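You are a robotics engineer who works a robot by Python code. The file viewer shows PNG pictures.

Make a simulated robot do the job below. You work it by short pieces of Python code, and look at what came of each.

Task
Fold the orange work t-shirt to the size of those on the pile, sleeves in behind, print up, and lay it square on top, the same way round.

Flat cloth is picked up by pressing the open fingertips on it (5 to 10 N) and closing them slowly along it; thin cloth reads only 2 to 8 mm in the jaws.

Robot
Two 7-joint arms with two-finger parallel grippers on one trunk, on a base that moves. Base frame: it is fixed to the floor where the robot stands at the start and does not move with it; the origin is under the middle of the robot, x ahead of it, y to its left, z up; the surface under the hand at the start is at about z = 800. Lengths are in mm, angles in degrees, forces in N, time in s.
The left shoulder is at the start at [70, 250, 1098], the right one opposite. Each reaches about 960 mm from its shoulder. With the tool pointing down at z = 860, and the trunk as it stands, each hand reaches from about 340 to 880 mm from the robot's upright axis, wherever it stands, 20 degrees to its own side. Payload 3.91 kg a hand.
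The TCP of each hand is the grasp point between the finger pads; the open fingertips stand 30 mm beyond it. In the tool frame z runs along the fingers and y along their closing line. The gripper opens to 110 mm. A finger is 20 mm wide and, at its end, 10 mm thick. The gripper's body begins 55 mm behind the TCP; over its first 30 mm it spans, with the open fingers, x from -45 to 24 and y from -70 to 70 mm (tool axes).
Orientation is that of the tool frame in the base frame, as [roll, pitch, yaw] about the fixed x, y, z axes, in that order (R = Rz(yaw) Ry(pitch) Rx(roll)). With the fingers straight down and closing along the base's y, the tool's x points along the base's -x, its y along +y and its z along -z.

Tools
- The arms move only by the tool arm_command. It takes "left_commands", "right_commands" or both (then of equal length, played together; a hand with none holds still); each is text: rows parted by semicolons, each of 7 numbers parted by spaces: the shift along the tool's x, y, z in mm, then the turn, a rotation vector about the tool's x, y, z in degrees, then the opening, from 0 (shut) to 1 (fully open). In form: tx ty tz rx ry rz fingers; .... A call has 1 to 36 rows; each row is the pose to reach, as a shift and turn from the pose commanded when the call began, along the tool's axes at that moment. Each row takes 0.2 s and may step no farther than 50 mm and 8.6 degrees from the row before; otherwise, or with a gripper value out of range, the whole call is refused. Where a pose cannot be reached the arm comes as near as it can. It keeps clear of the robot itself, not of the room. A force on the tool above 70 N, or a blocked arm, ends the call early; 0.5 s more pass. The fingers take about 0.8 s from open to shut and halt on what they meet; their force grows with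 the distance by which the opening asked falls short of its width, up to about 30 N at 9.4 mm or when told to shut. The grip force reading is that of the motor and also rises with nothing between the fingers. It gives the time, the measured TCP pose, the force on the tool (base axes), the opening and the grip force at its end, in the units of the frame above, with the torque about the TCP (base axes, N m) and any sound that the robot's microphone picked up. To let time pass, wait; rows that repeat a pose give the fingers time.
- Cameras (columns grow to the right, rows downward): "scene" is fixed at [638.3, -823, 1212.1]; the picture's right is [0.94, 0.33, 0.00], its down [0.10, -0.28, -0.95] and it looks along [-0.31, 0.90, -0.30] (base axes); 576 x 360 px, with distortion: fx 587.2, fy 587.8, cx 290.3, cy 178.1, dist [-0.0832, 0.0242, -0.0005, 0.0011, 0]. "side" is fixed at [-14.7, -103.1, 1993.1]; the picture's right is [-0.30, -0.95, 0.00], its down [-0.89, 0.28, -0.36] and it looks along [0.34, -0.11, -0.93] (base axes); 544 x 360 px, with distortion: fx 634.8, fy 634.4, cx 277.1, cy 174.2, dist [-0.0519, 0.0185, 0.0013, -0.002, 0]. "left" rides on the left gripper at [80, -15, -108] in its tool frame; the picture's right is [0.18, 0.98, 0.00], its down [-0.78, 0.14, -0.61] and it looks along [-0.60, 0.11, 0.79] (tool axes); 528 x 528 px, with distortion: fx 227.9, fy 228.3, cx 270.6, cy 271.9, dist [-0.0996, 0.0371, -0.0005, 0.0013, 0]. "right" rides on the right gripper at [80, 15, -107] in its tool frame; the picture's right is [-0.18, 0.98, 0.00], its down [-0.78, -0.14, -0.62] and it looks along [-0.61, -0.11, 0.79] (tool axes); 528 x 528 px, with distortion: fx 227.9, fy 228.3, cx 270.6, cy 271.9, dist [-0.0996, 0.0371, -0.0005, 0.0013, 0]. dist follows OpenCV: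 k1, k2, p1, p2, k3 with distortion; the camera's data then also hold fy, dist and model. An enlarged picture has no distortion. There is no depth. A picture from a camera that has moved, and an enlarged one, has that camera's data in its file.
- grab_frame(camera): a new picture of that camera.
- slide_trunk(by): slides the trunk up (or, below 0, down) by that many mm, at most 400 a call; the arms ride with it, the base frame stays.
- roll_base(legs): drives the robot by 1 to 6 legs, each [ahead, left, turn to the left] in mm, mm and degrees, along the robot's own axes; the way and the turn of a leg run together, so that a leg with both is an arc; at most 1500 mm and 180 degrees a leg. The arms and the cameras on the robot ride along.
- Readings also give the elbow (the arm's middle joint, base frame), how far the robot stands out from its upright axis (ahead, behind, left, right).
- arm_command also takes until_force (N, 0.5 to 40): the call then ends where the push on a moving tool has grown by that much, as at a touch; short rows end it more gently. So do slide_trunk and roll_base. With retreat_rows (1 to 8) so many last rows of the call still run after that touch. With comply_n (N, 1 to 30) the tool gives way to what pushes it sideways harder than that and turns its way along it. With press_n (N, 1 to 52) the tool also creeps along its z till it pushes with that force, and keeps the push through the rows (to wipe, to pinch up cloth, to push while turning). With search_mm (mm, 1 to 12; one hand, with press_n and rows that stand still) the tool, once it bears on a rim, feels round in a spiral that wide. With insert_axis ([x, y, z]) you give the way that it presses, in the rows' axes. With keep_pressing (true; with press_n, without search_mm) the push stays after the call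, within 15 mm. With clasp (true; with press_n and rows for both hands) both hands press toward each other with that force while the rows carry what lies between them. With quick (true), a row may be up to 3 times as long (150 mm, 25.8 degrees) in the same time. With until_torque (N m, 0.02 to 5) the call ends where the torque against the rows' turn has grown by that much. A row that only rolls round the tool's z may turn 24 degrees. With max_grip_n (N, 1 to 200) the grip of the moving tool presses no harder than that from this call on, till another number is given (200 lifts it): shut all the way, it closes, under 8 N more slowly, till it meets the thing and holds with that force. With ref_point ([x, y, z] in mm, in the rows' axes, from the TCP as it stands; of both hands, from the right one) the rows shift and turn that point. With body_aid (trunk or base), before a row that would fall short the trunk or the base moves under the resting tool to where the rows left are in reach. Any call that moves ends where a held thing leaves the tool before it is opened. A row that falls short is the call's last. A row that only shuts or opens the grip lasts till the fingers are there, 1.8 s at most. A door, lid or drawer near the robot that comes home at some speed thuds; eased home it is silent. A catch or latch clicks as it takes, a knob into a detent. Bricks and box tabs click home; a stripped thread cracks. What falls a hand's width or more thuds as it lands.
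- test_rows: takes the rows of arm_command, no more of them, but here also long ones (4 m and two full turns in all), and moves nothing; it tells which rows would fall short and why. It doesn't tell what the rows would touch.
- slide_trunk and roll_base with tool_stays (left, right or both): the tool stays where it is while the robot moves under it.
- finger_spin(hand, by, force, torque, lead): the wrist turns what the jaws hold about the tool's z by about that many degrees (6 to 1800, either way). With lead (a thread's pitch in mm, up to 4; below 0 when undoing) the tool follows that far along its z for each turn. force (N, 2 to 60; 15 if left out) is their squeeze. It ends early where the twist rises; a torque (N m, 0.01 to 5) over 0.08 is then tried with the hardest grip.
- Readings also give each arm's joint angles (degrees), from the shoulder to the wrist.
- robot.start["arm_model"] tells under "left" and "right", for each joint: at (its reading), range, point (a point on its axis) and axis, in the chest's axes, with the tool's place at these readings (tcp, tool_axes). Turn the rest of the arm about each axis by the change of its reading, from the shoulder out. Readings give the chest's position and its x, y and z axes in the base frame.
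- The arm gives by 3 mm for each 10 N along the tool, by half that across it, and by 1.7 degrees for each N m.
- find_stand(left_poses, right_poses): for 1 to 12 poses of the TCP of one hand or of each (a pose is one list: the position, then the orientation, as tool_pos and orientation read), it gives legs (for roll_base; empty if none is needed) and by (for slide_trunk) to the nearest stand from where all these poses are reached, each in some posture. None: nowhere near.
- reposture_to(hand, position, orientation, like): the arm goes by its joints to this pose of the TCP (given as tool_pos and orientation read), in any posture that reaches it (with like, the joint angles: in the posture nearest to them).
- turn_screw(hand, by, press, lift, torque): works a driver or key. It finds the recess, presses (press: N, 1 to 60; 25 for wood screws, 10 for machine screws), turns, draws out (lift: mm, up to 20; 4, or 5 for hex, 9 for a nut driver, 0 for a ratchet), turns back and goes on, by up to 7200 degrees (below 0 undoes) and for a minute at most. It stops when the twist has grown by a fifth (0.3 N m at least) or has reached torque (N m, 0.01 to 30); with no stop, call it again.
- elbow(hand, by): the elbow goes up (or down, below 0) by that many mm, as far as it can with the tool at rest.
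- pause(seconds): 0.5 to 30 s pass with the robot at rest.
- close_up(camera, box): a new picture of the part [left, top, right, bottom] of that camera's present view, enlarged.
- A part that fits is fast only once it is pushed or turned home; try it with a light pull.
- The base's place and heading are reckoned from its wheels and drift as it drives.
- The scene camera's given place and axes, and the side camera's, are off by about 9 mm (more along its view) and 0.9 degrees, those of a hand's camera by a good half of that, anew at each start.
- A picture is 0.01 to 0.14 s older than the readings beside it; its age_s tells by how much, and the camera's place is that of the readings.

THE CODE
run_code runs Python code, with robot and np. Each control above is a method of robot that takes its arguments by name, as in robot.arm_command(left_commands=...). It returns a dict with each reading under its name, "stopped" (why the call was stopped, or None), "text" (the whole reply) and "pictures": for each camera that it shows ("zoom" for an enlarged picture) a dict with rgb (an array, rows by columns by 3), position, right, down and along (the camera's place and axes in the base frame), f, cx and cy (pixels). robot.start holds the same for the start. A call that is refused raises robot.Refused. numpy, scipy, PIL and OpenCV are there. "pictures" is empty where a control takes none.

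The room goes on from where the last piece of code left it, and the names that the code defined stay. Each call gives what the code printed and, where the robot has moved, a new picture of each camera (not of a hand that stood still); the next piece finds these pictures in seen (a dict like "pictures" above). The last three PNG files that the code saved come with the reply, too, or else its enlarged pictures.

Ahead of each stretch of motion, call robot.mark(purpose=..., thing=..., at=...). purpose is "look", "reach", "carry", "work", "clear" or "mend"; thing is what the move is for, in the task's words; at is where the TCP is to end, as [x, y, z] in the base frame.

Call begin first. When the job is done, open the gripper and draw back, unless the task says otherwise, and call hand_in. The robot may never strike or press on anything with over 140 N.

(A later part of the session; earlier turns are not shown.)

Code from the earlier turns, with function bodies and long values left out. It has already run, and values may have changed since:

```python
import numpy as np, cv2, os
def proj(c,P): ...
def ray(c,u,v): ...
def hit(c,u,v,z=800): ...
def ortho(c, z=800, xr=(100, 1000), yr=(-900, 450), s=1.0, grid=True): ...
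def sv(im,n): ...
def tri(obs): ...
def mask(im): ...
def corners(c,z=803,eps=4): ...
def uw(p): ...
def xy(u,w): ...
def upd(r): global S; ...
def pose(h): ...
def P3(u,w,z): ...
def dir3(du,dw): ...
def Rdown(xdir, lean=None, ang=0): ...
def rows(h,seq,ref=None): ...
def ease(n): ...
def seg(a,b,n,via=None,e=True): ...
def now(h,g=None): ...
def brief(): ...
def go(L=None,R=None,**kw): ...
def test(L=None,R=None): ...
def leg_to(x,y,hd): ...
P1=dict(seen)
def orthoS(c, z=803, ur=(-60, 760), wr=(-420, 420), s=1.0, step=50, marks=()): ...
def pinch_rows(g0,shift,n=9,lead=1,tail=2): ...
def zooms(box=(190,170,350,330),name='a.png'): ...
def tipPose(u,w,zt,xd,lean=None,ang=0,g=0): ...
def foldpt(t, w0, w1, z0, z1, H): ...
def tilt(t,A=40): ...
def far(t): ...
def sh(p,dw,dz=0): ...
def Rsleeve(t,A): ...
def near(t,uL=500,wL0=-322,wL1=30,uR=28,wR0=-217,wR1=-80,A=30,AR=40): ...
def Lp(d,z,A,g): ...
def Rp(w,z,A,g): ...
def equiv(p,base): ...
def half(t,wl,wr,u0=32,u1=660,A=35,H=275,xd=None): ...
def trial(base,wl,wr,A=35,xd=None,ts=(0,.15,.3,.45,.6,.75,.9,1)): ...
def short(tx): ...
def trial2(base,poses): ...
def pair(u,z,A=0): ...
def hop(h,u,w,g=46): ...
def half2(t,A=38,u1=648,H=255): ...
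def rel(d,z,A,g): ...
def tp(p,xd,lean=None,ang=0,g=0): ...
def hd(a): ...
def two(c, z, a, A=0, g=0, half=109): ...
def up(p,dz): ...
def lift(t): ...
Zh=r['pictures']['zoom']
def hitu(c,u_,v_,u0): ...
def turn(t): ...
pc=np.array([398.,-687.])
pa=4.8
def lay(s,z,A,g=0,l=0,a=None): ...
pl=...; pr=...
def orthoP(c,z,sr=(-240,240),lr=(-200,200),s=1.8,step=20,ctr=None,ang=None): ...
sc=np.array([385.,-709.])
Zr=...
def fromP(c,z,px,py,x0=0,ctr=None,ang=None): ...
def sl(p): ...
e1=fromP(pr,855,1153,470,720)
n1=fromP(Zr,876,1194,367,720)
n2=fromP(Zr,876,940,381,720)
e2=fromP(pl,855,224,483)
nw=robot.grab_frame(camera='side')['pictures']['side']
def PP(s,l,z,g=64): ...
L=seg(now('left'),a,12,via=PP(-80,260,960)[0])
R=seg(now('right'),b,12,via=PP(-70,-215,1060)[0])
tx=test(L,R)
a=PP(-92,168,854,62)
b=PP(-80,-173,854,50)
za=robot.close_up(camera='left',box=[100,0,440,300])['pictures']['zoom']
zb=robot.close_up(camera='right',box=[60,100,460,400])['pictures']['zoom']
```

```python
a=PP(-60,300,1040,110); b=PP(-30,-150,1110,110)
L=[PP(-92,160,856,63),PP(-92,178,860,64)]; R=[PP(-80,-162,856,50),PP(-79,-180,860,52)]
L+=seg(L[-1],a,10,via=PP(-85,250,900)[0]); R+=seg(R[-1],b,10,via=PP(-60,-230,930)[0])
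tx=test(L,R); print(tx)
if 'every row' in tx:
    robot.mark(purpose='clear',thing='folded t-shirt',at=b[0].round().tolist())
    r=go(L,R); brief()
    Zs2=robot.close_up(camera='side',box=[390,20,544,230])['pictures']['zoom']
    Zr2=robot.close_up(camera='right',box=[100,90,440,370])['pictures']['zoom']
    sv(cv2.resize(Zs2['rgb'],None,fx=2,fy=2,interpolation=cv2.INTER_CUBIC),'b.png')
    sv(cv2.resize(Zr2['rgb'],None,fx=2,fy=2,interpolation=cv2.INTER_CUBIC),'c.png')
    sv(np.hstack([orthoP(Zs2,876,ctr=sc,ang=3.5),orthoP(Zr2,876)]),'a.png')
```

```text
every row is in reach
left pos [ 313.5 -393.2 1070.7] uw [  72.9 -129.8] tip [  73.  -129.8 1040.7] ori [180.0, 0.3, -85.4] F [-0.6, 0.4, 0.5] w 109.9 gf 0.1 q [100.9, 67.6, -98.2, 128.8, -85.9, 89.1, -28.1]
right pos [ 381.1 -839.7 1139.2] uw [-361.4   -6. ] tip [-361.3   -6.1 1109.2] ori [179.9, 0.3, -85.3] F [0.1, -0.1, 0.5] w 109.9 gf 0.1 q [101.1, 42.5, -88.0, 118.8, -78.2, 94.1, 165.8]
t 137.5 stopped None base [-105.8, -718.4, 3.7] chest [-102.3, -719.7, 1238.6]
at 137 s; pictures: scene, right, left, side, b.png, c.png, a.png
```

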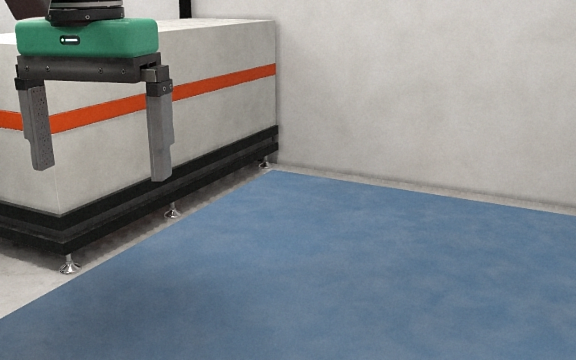

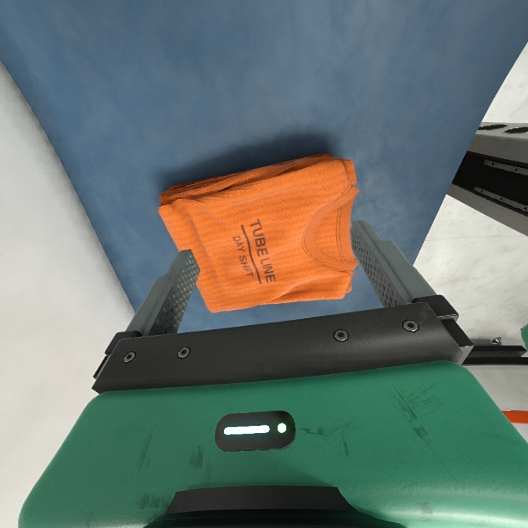

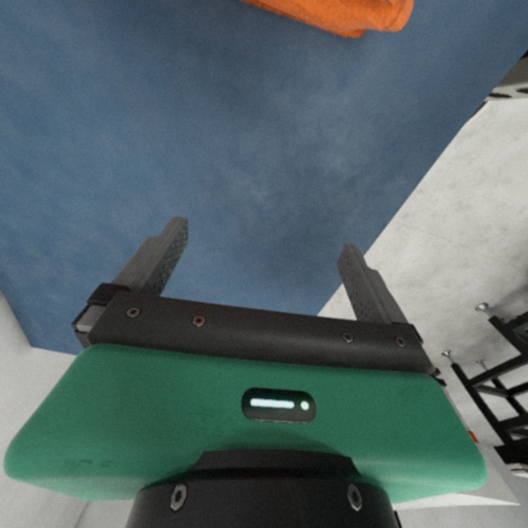

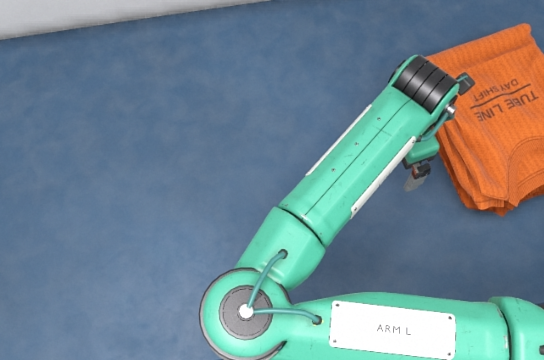

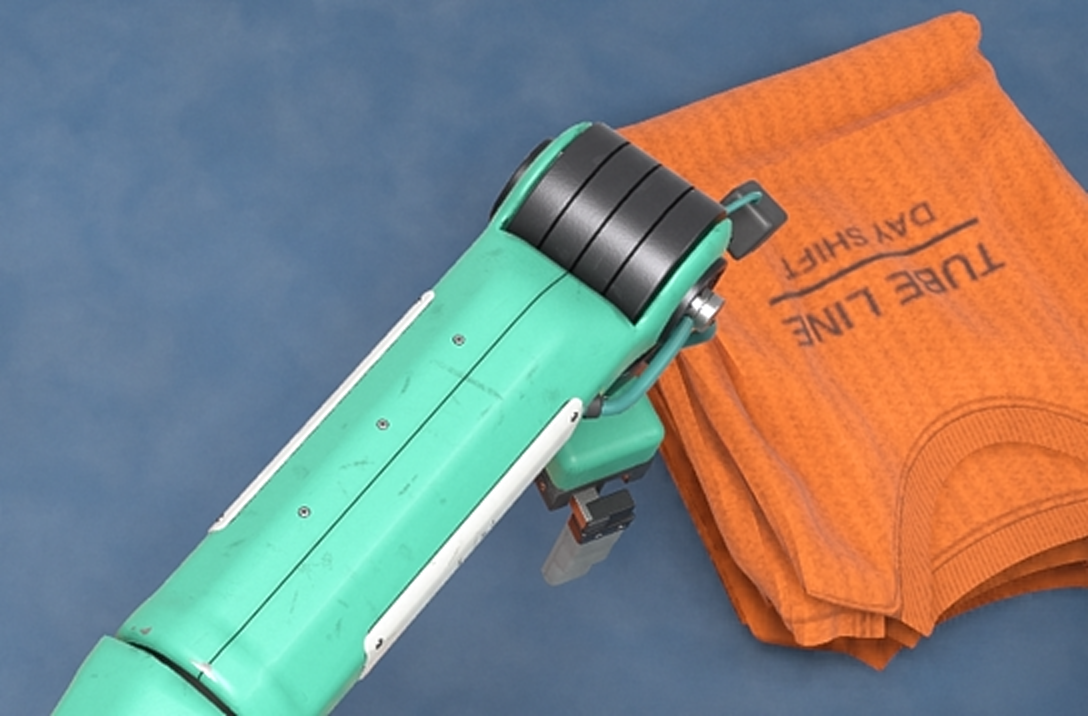

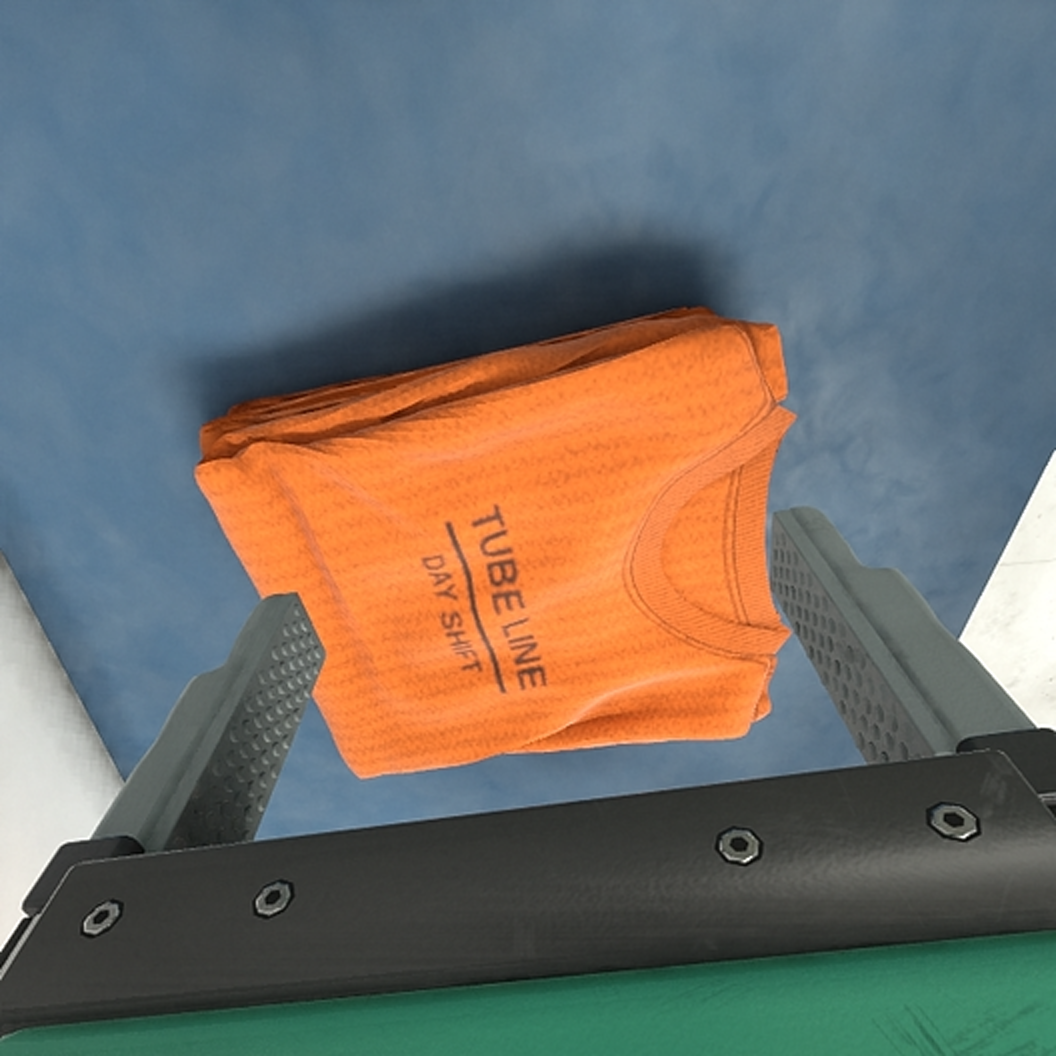

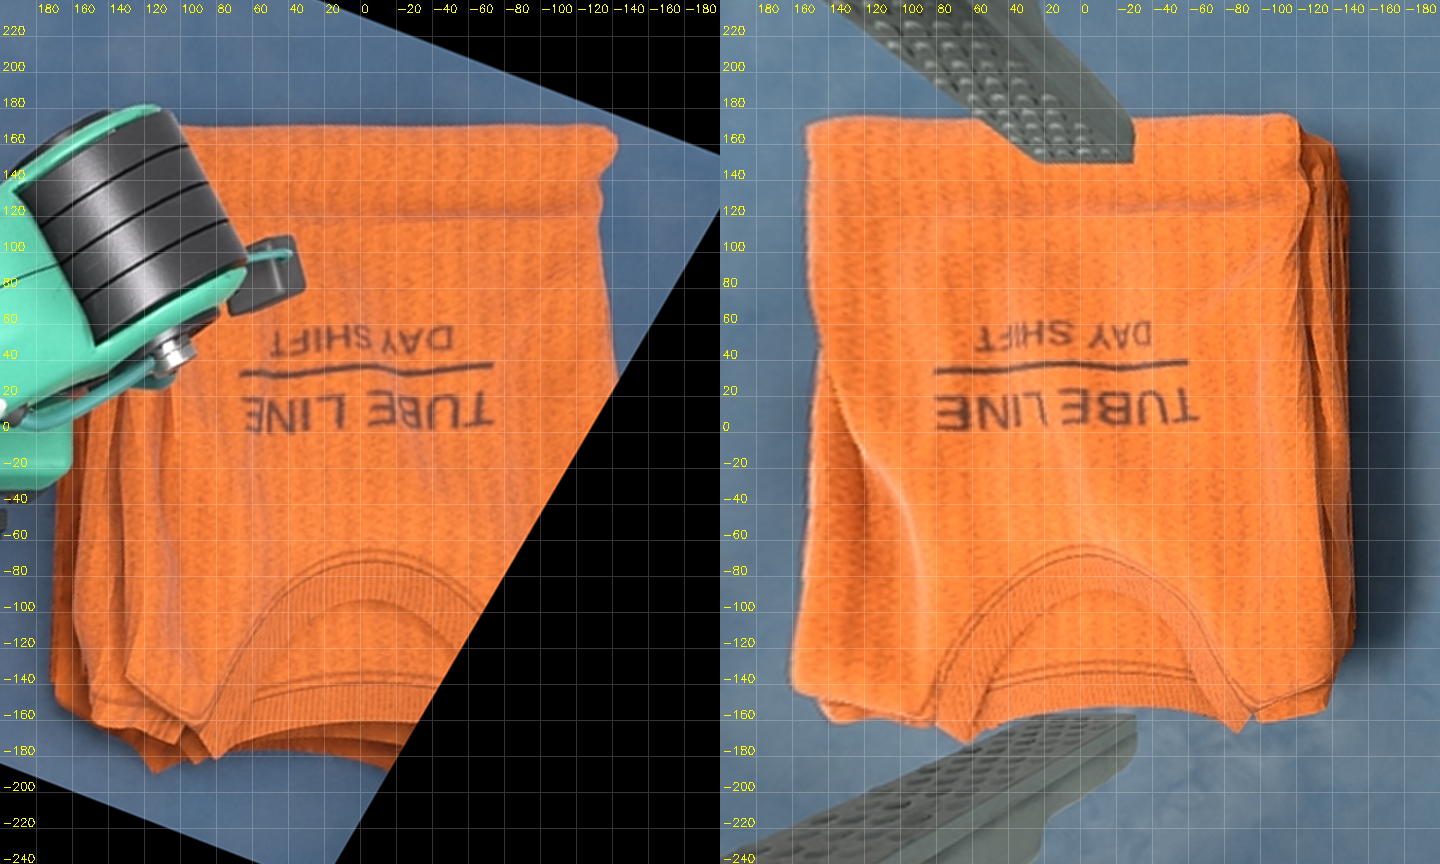

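```python
Zl3=robot.close_up(camera='left',box=[220,0,430,80])['pictures']['zoom']; Zr3=robot.close_up(camera='right',box=[150,130,370,240])['pictures']['zoom']
print(sl(Zl3['position']),sl(Zr3['position']))
sv(np.hstack([orthoP(Zl3,866,lr=(60,220),sr=(-200,200),s=2.6),orthoP(Zr3,866,lr=(-220,-60),sr=(-200,200),s=2.6)]),'a.png')
sv(cv2.resize(np.hstack([Zl3['rgb'],Zr3['rgb']]),None,fx=1.8,fy=1.8,interpolation=cv2.INTER_CUBIC),'c.png')
```

```text
[ -45.6  219.9 1178.9] [ -43.8 -231.7 1246.2]
at 137 s; pictures: a.png, c.png
```

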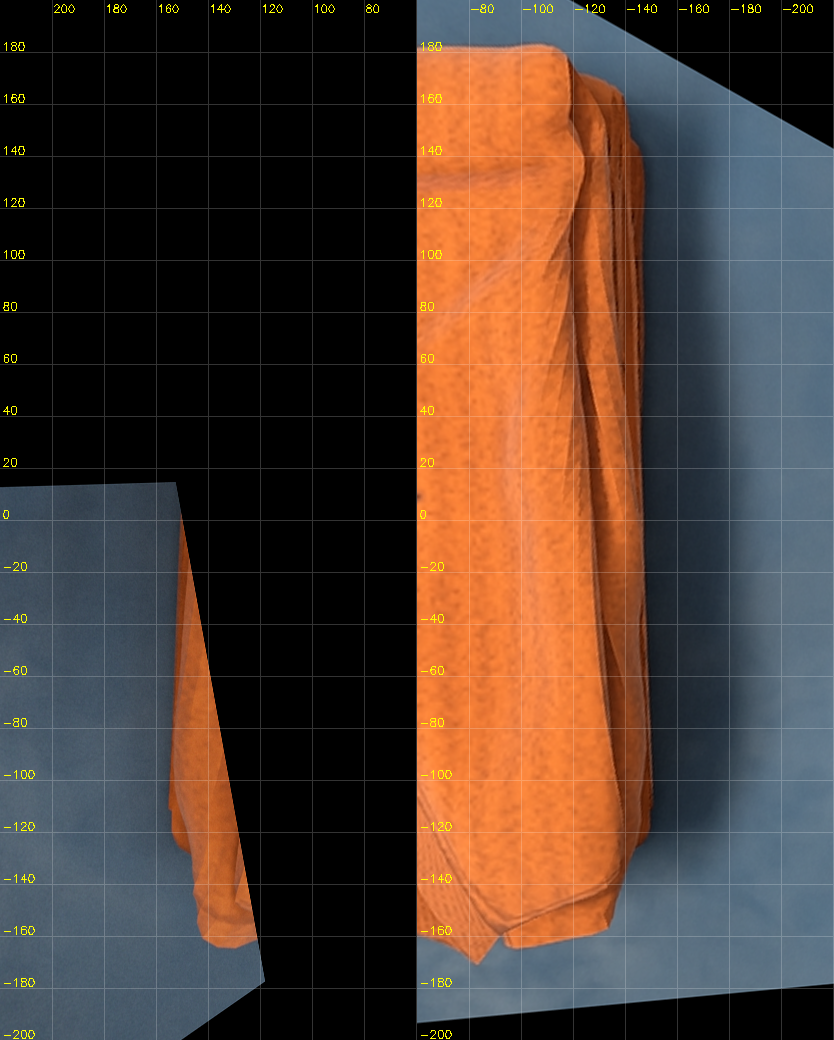

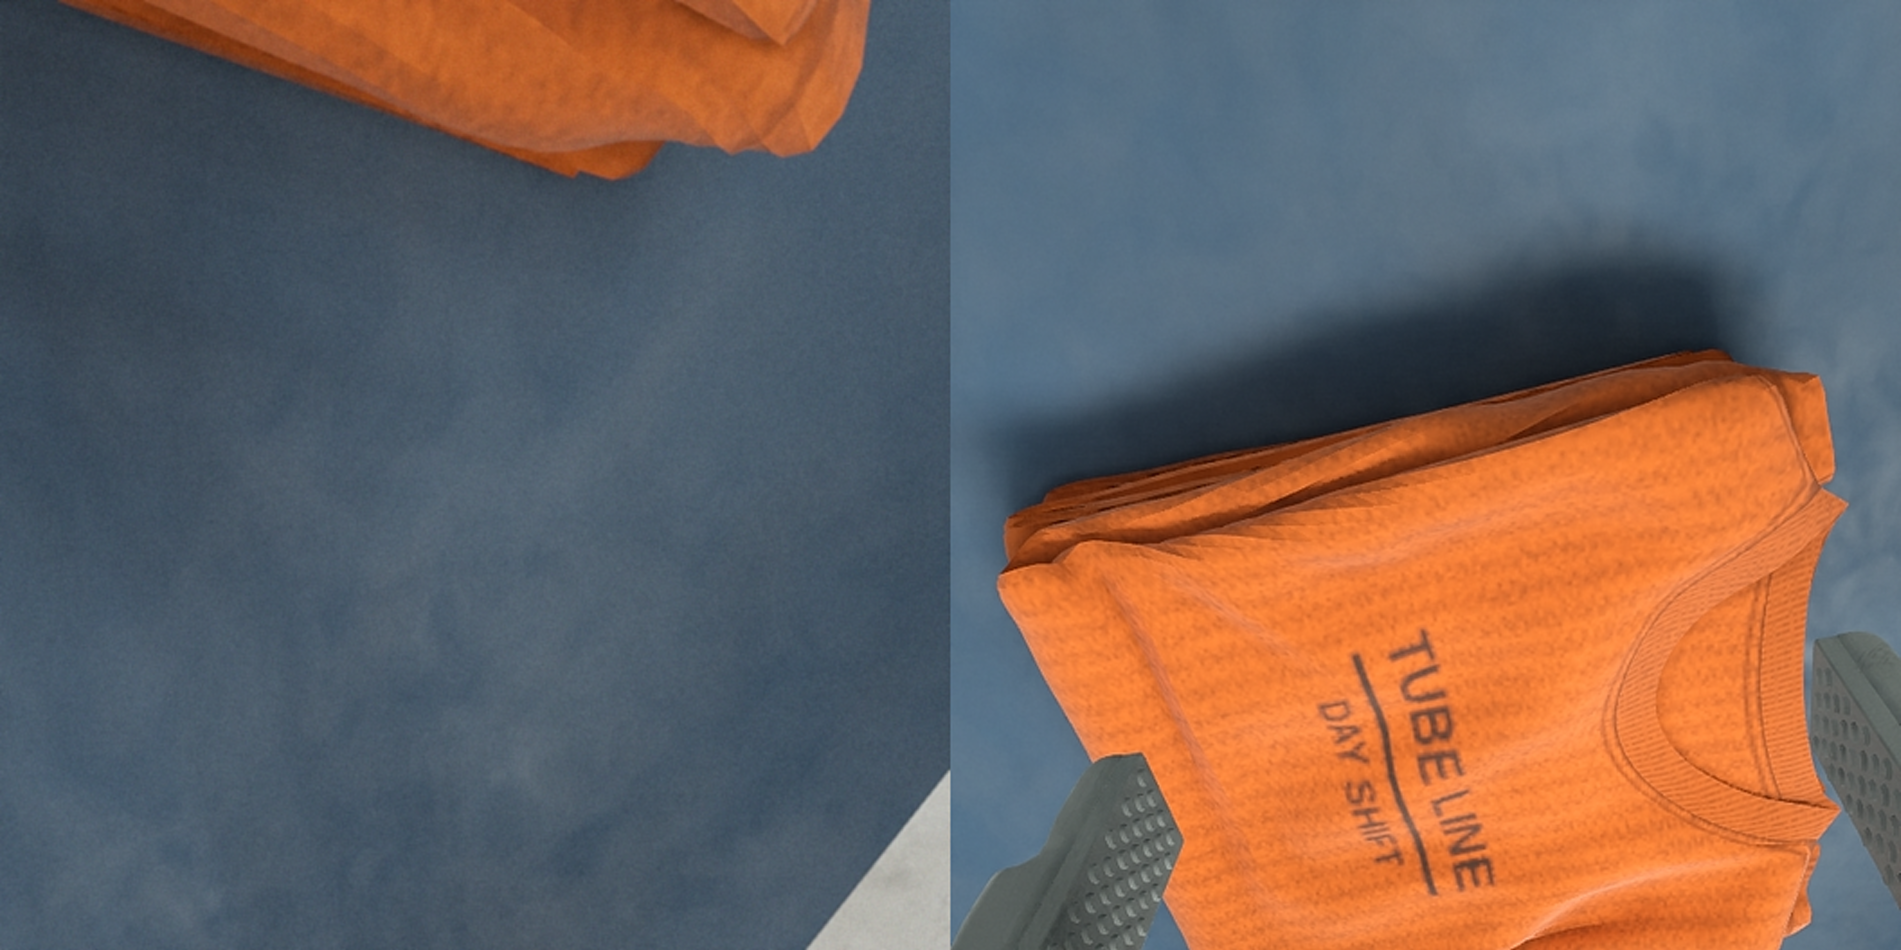

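Request:
hand_in()

```text
Handed in.
```

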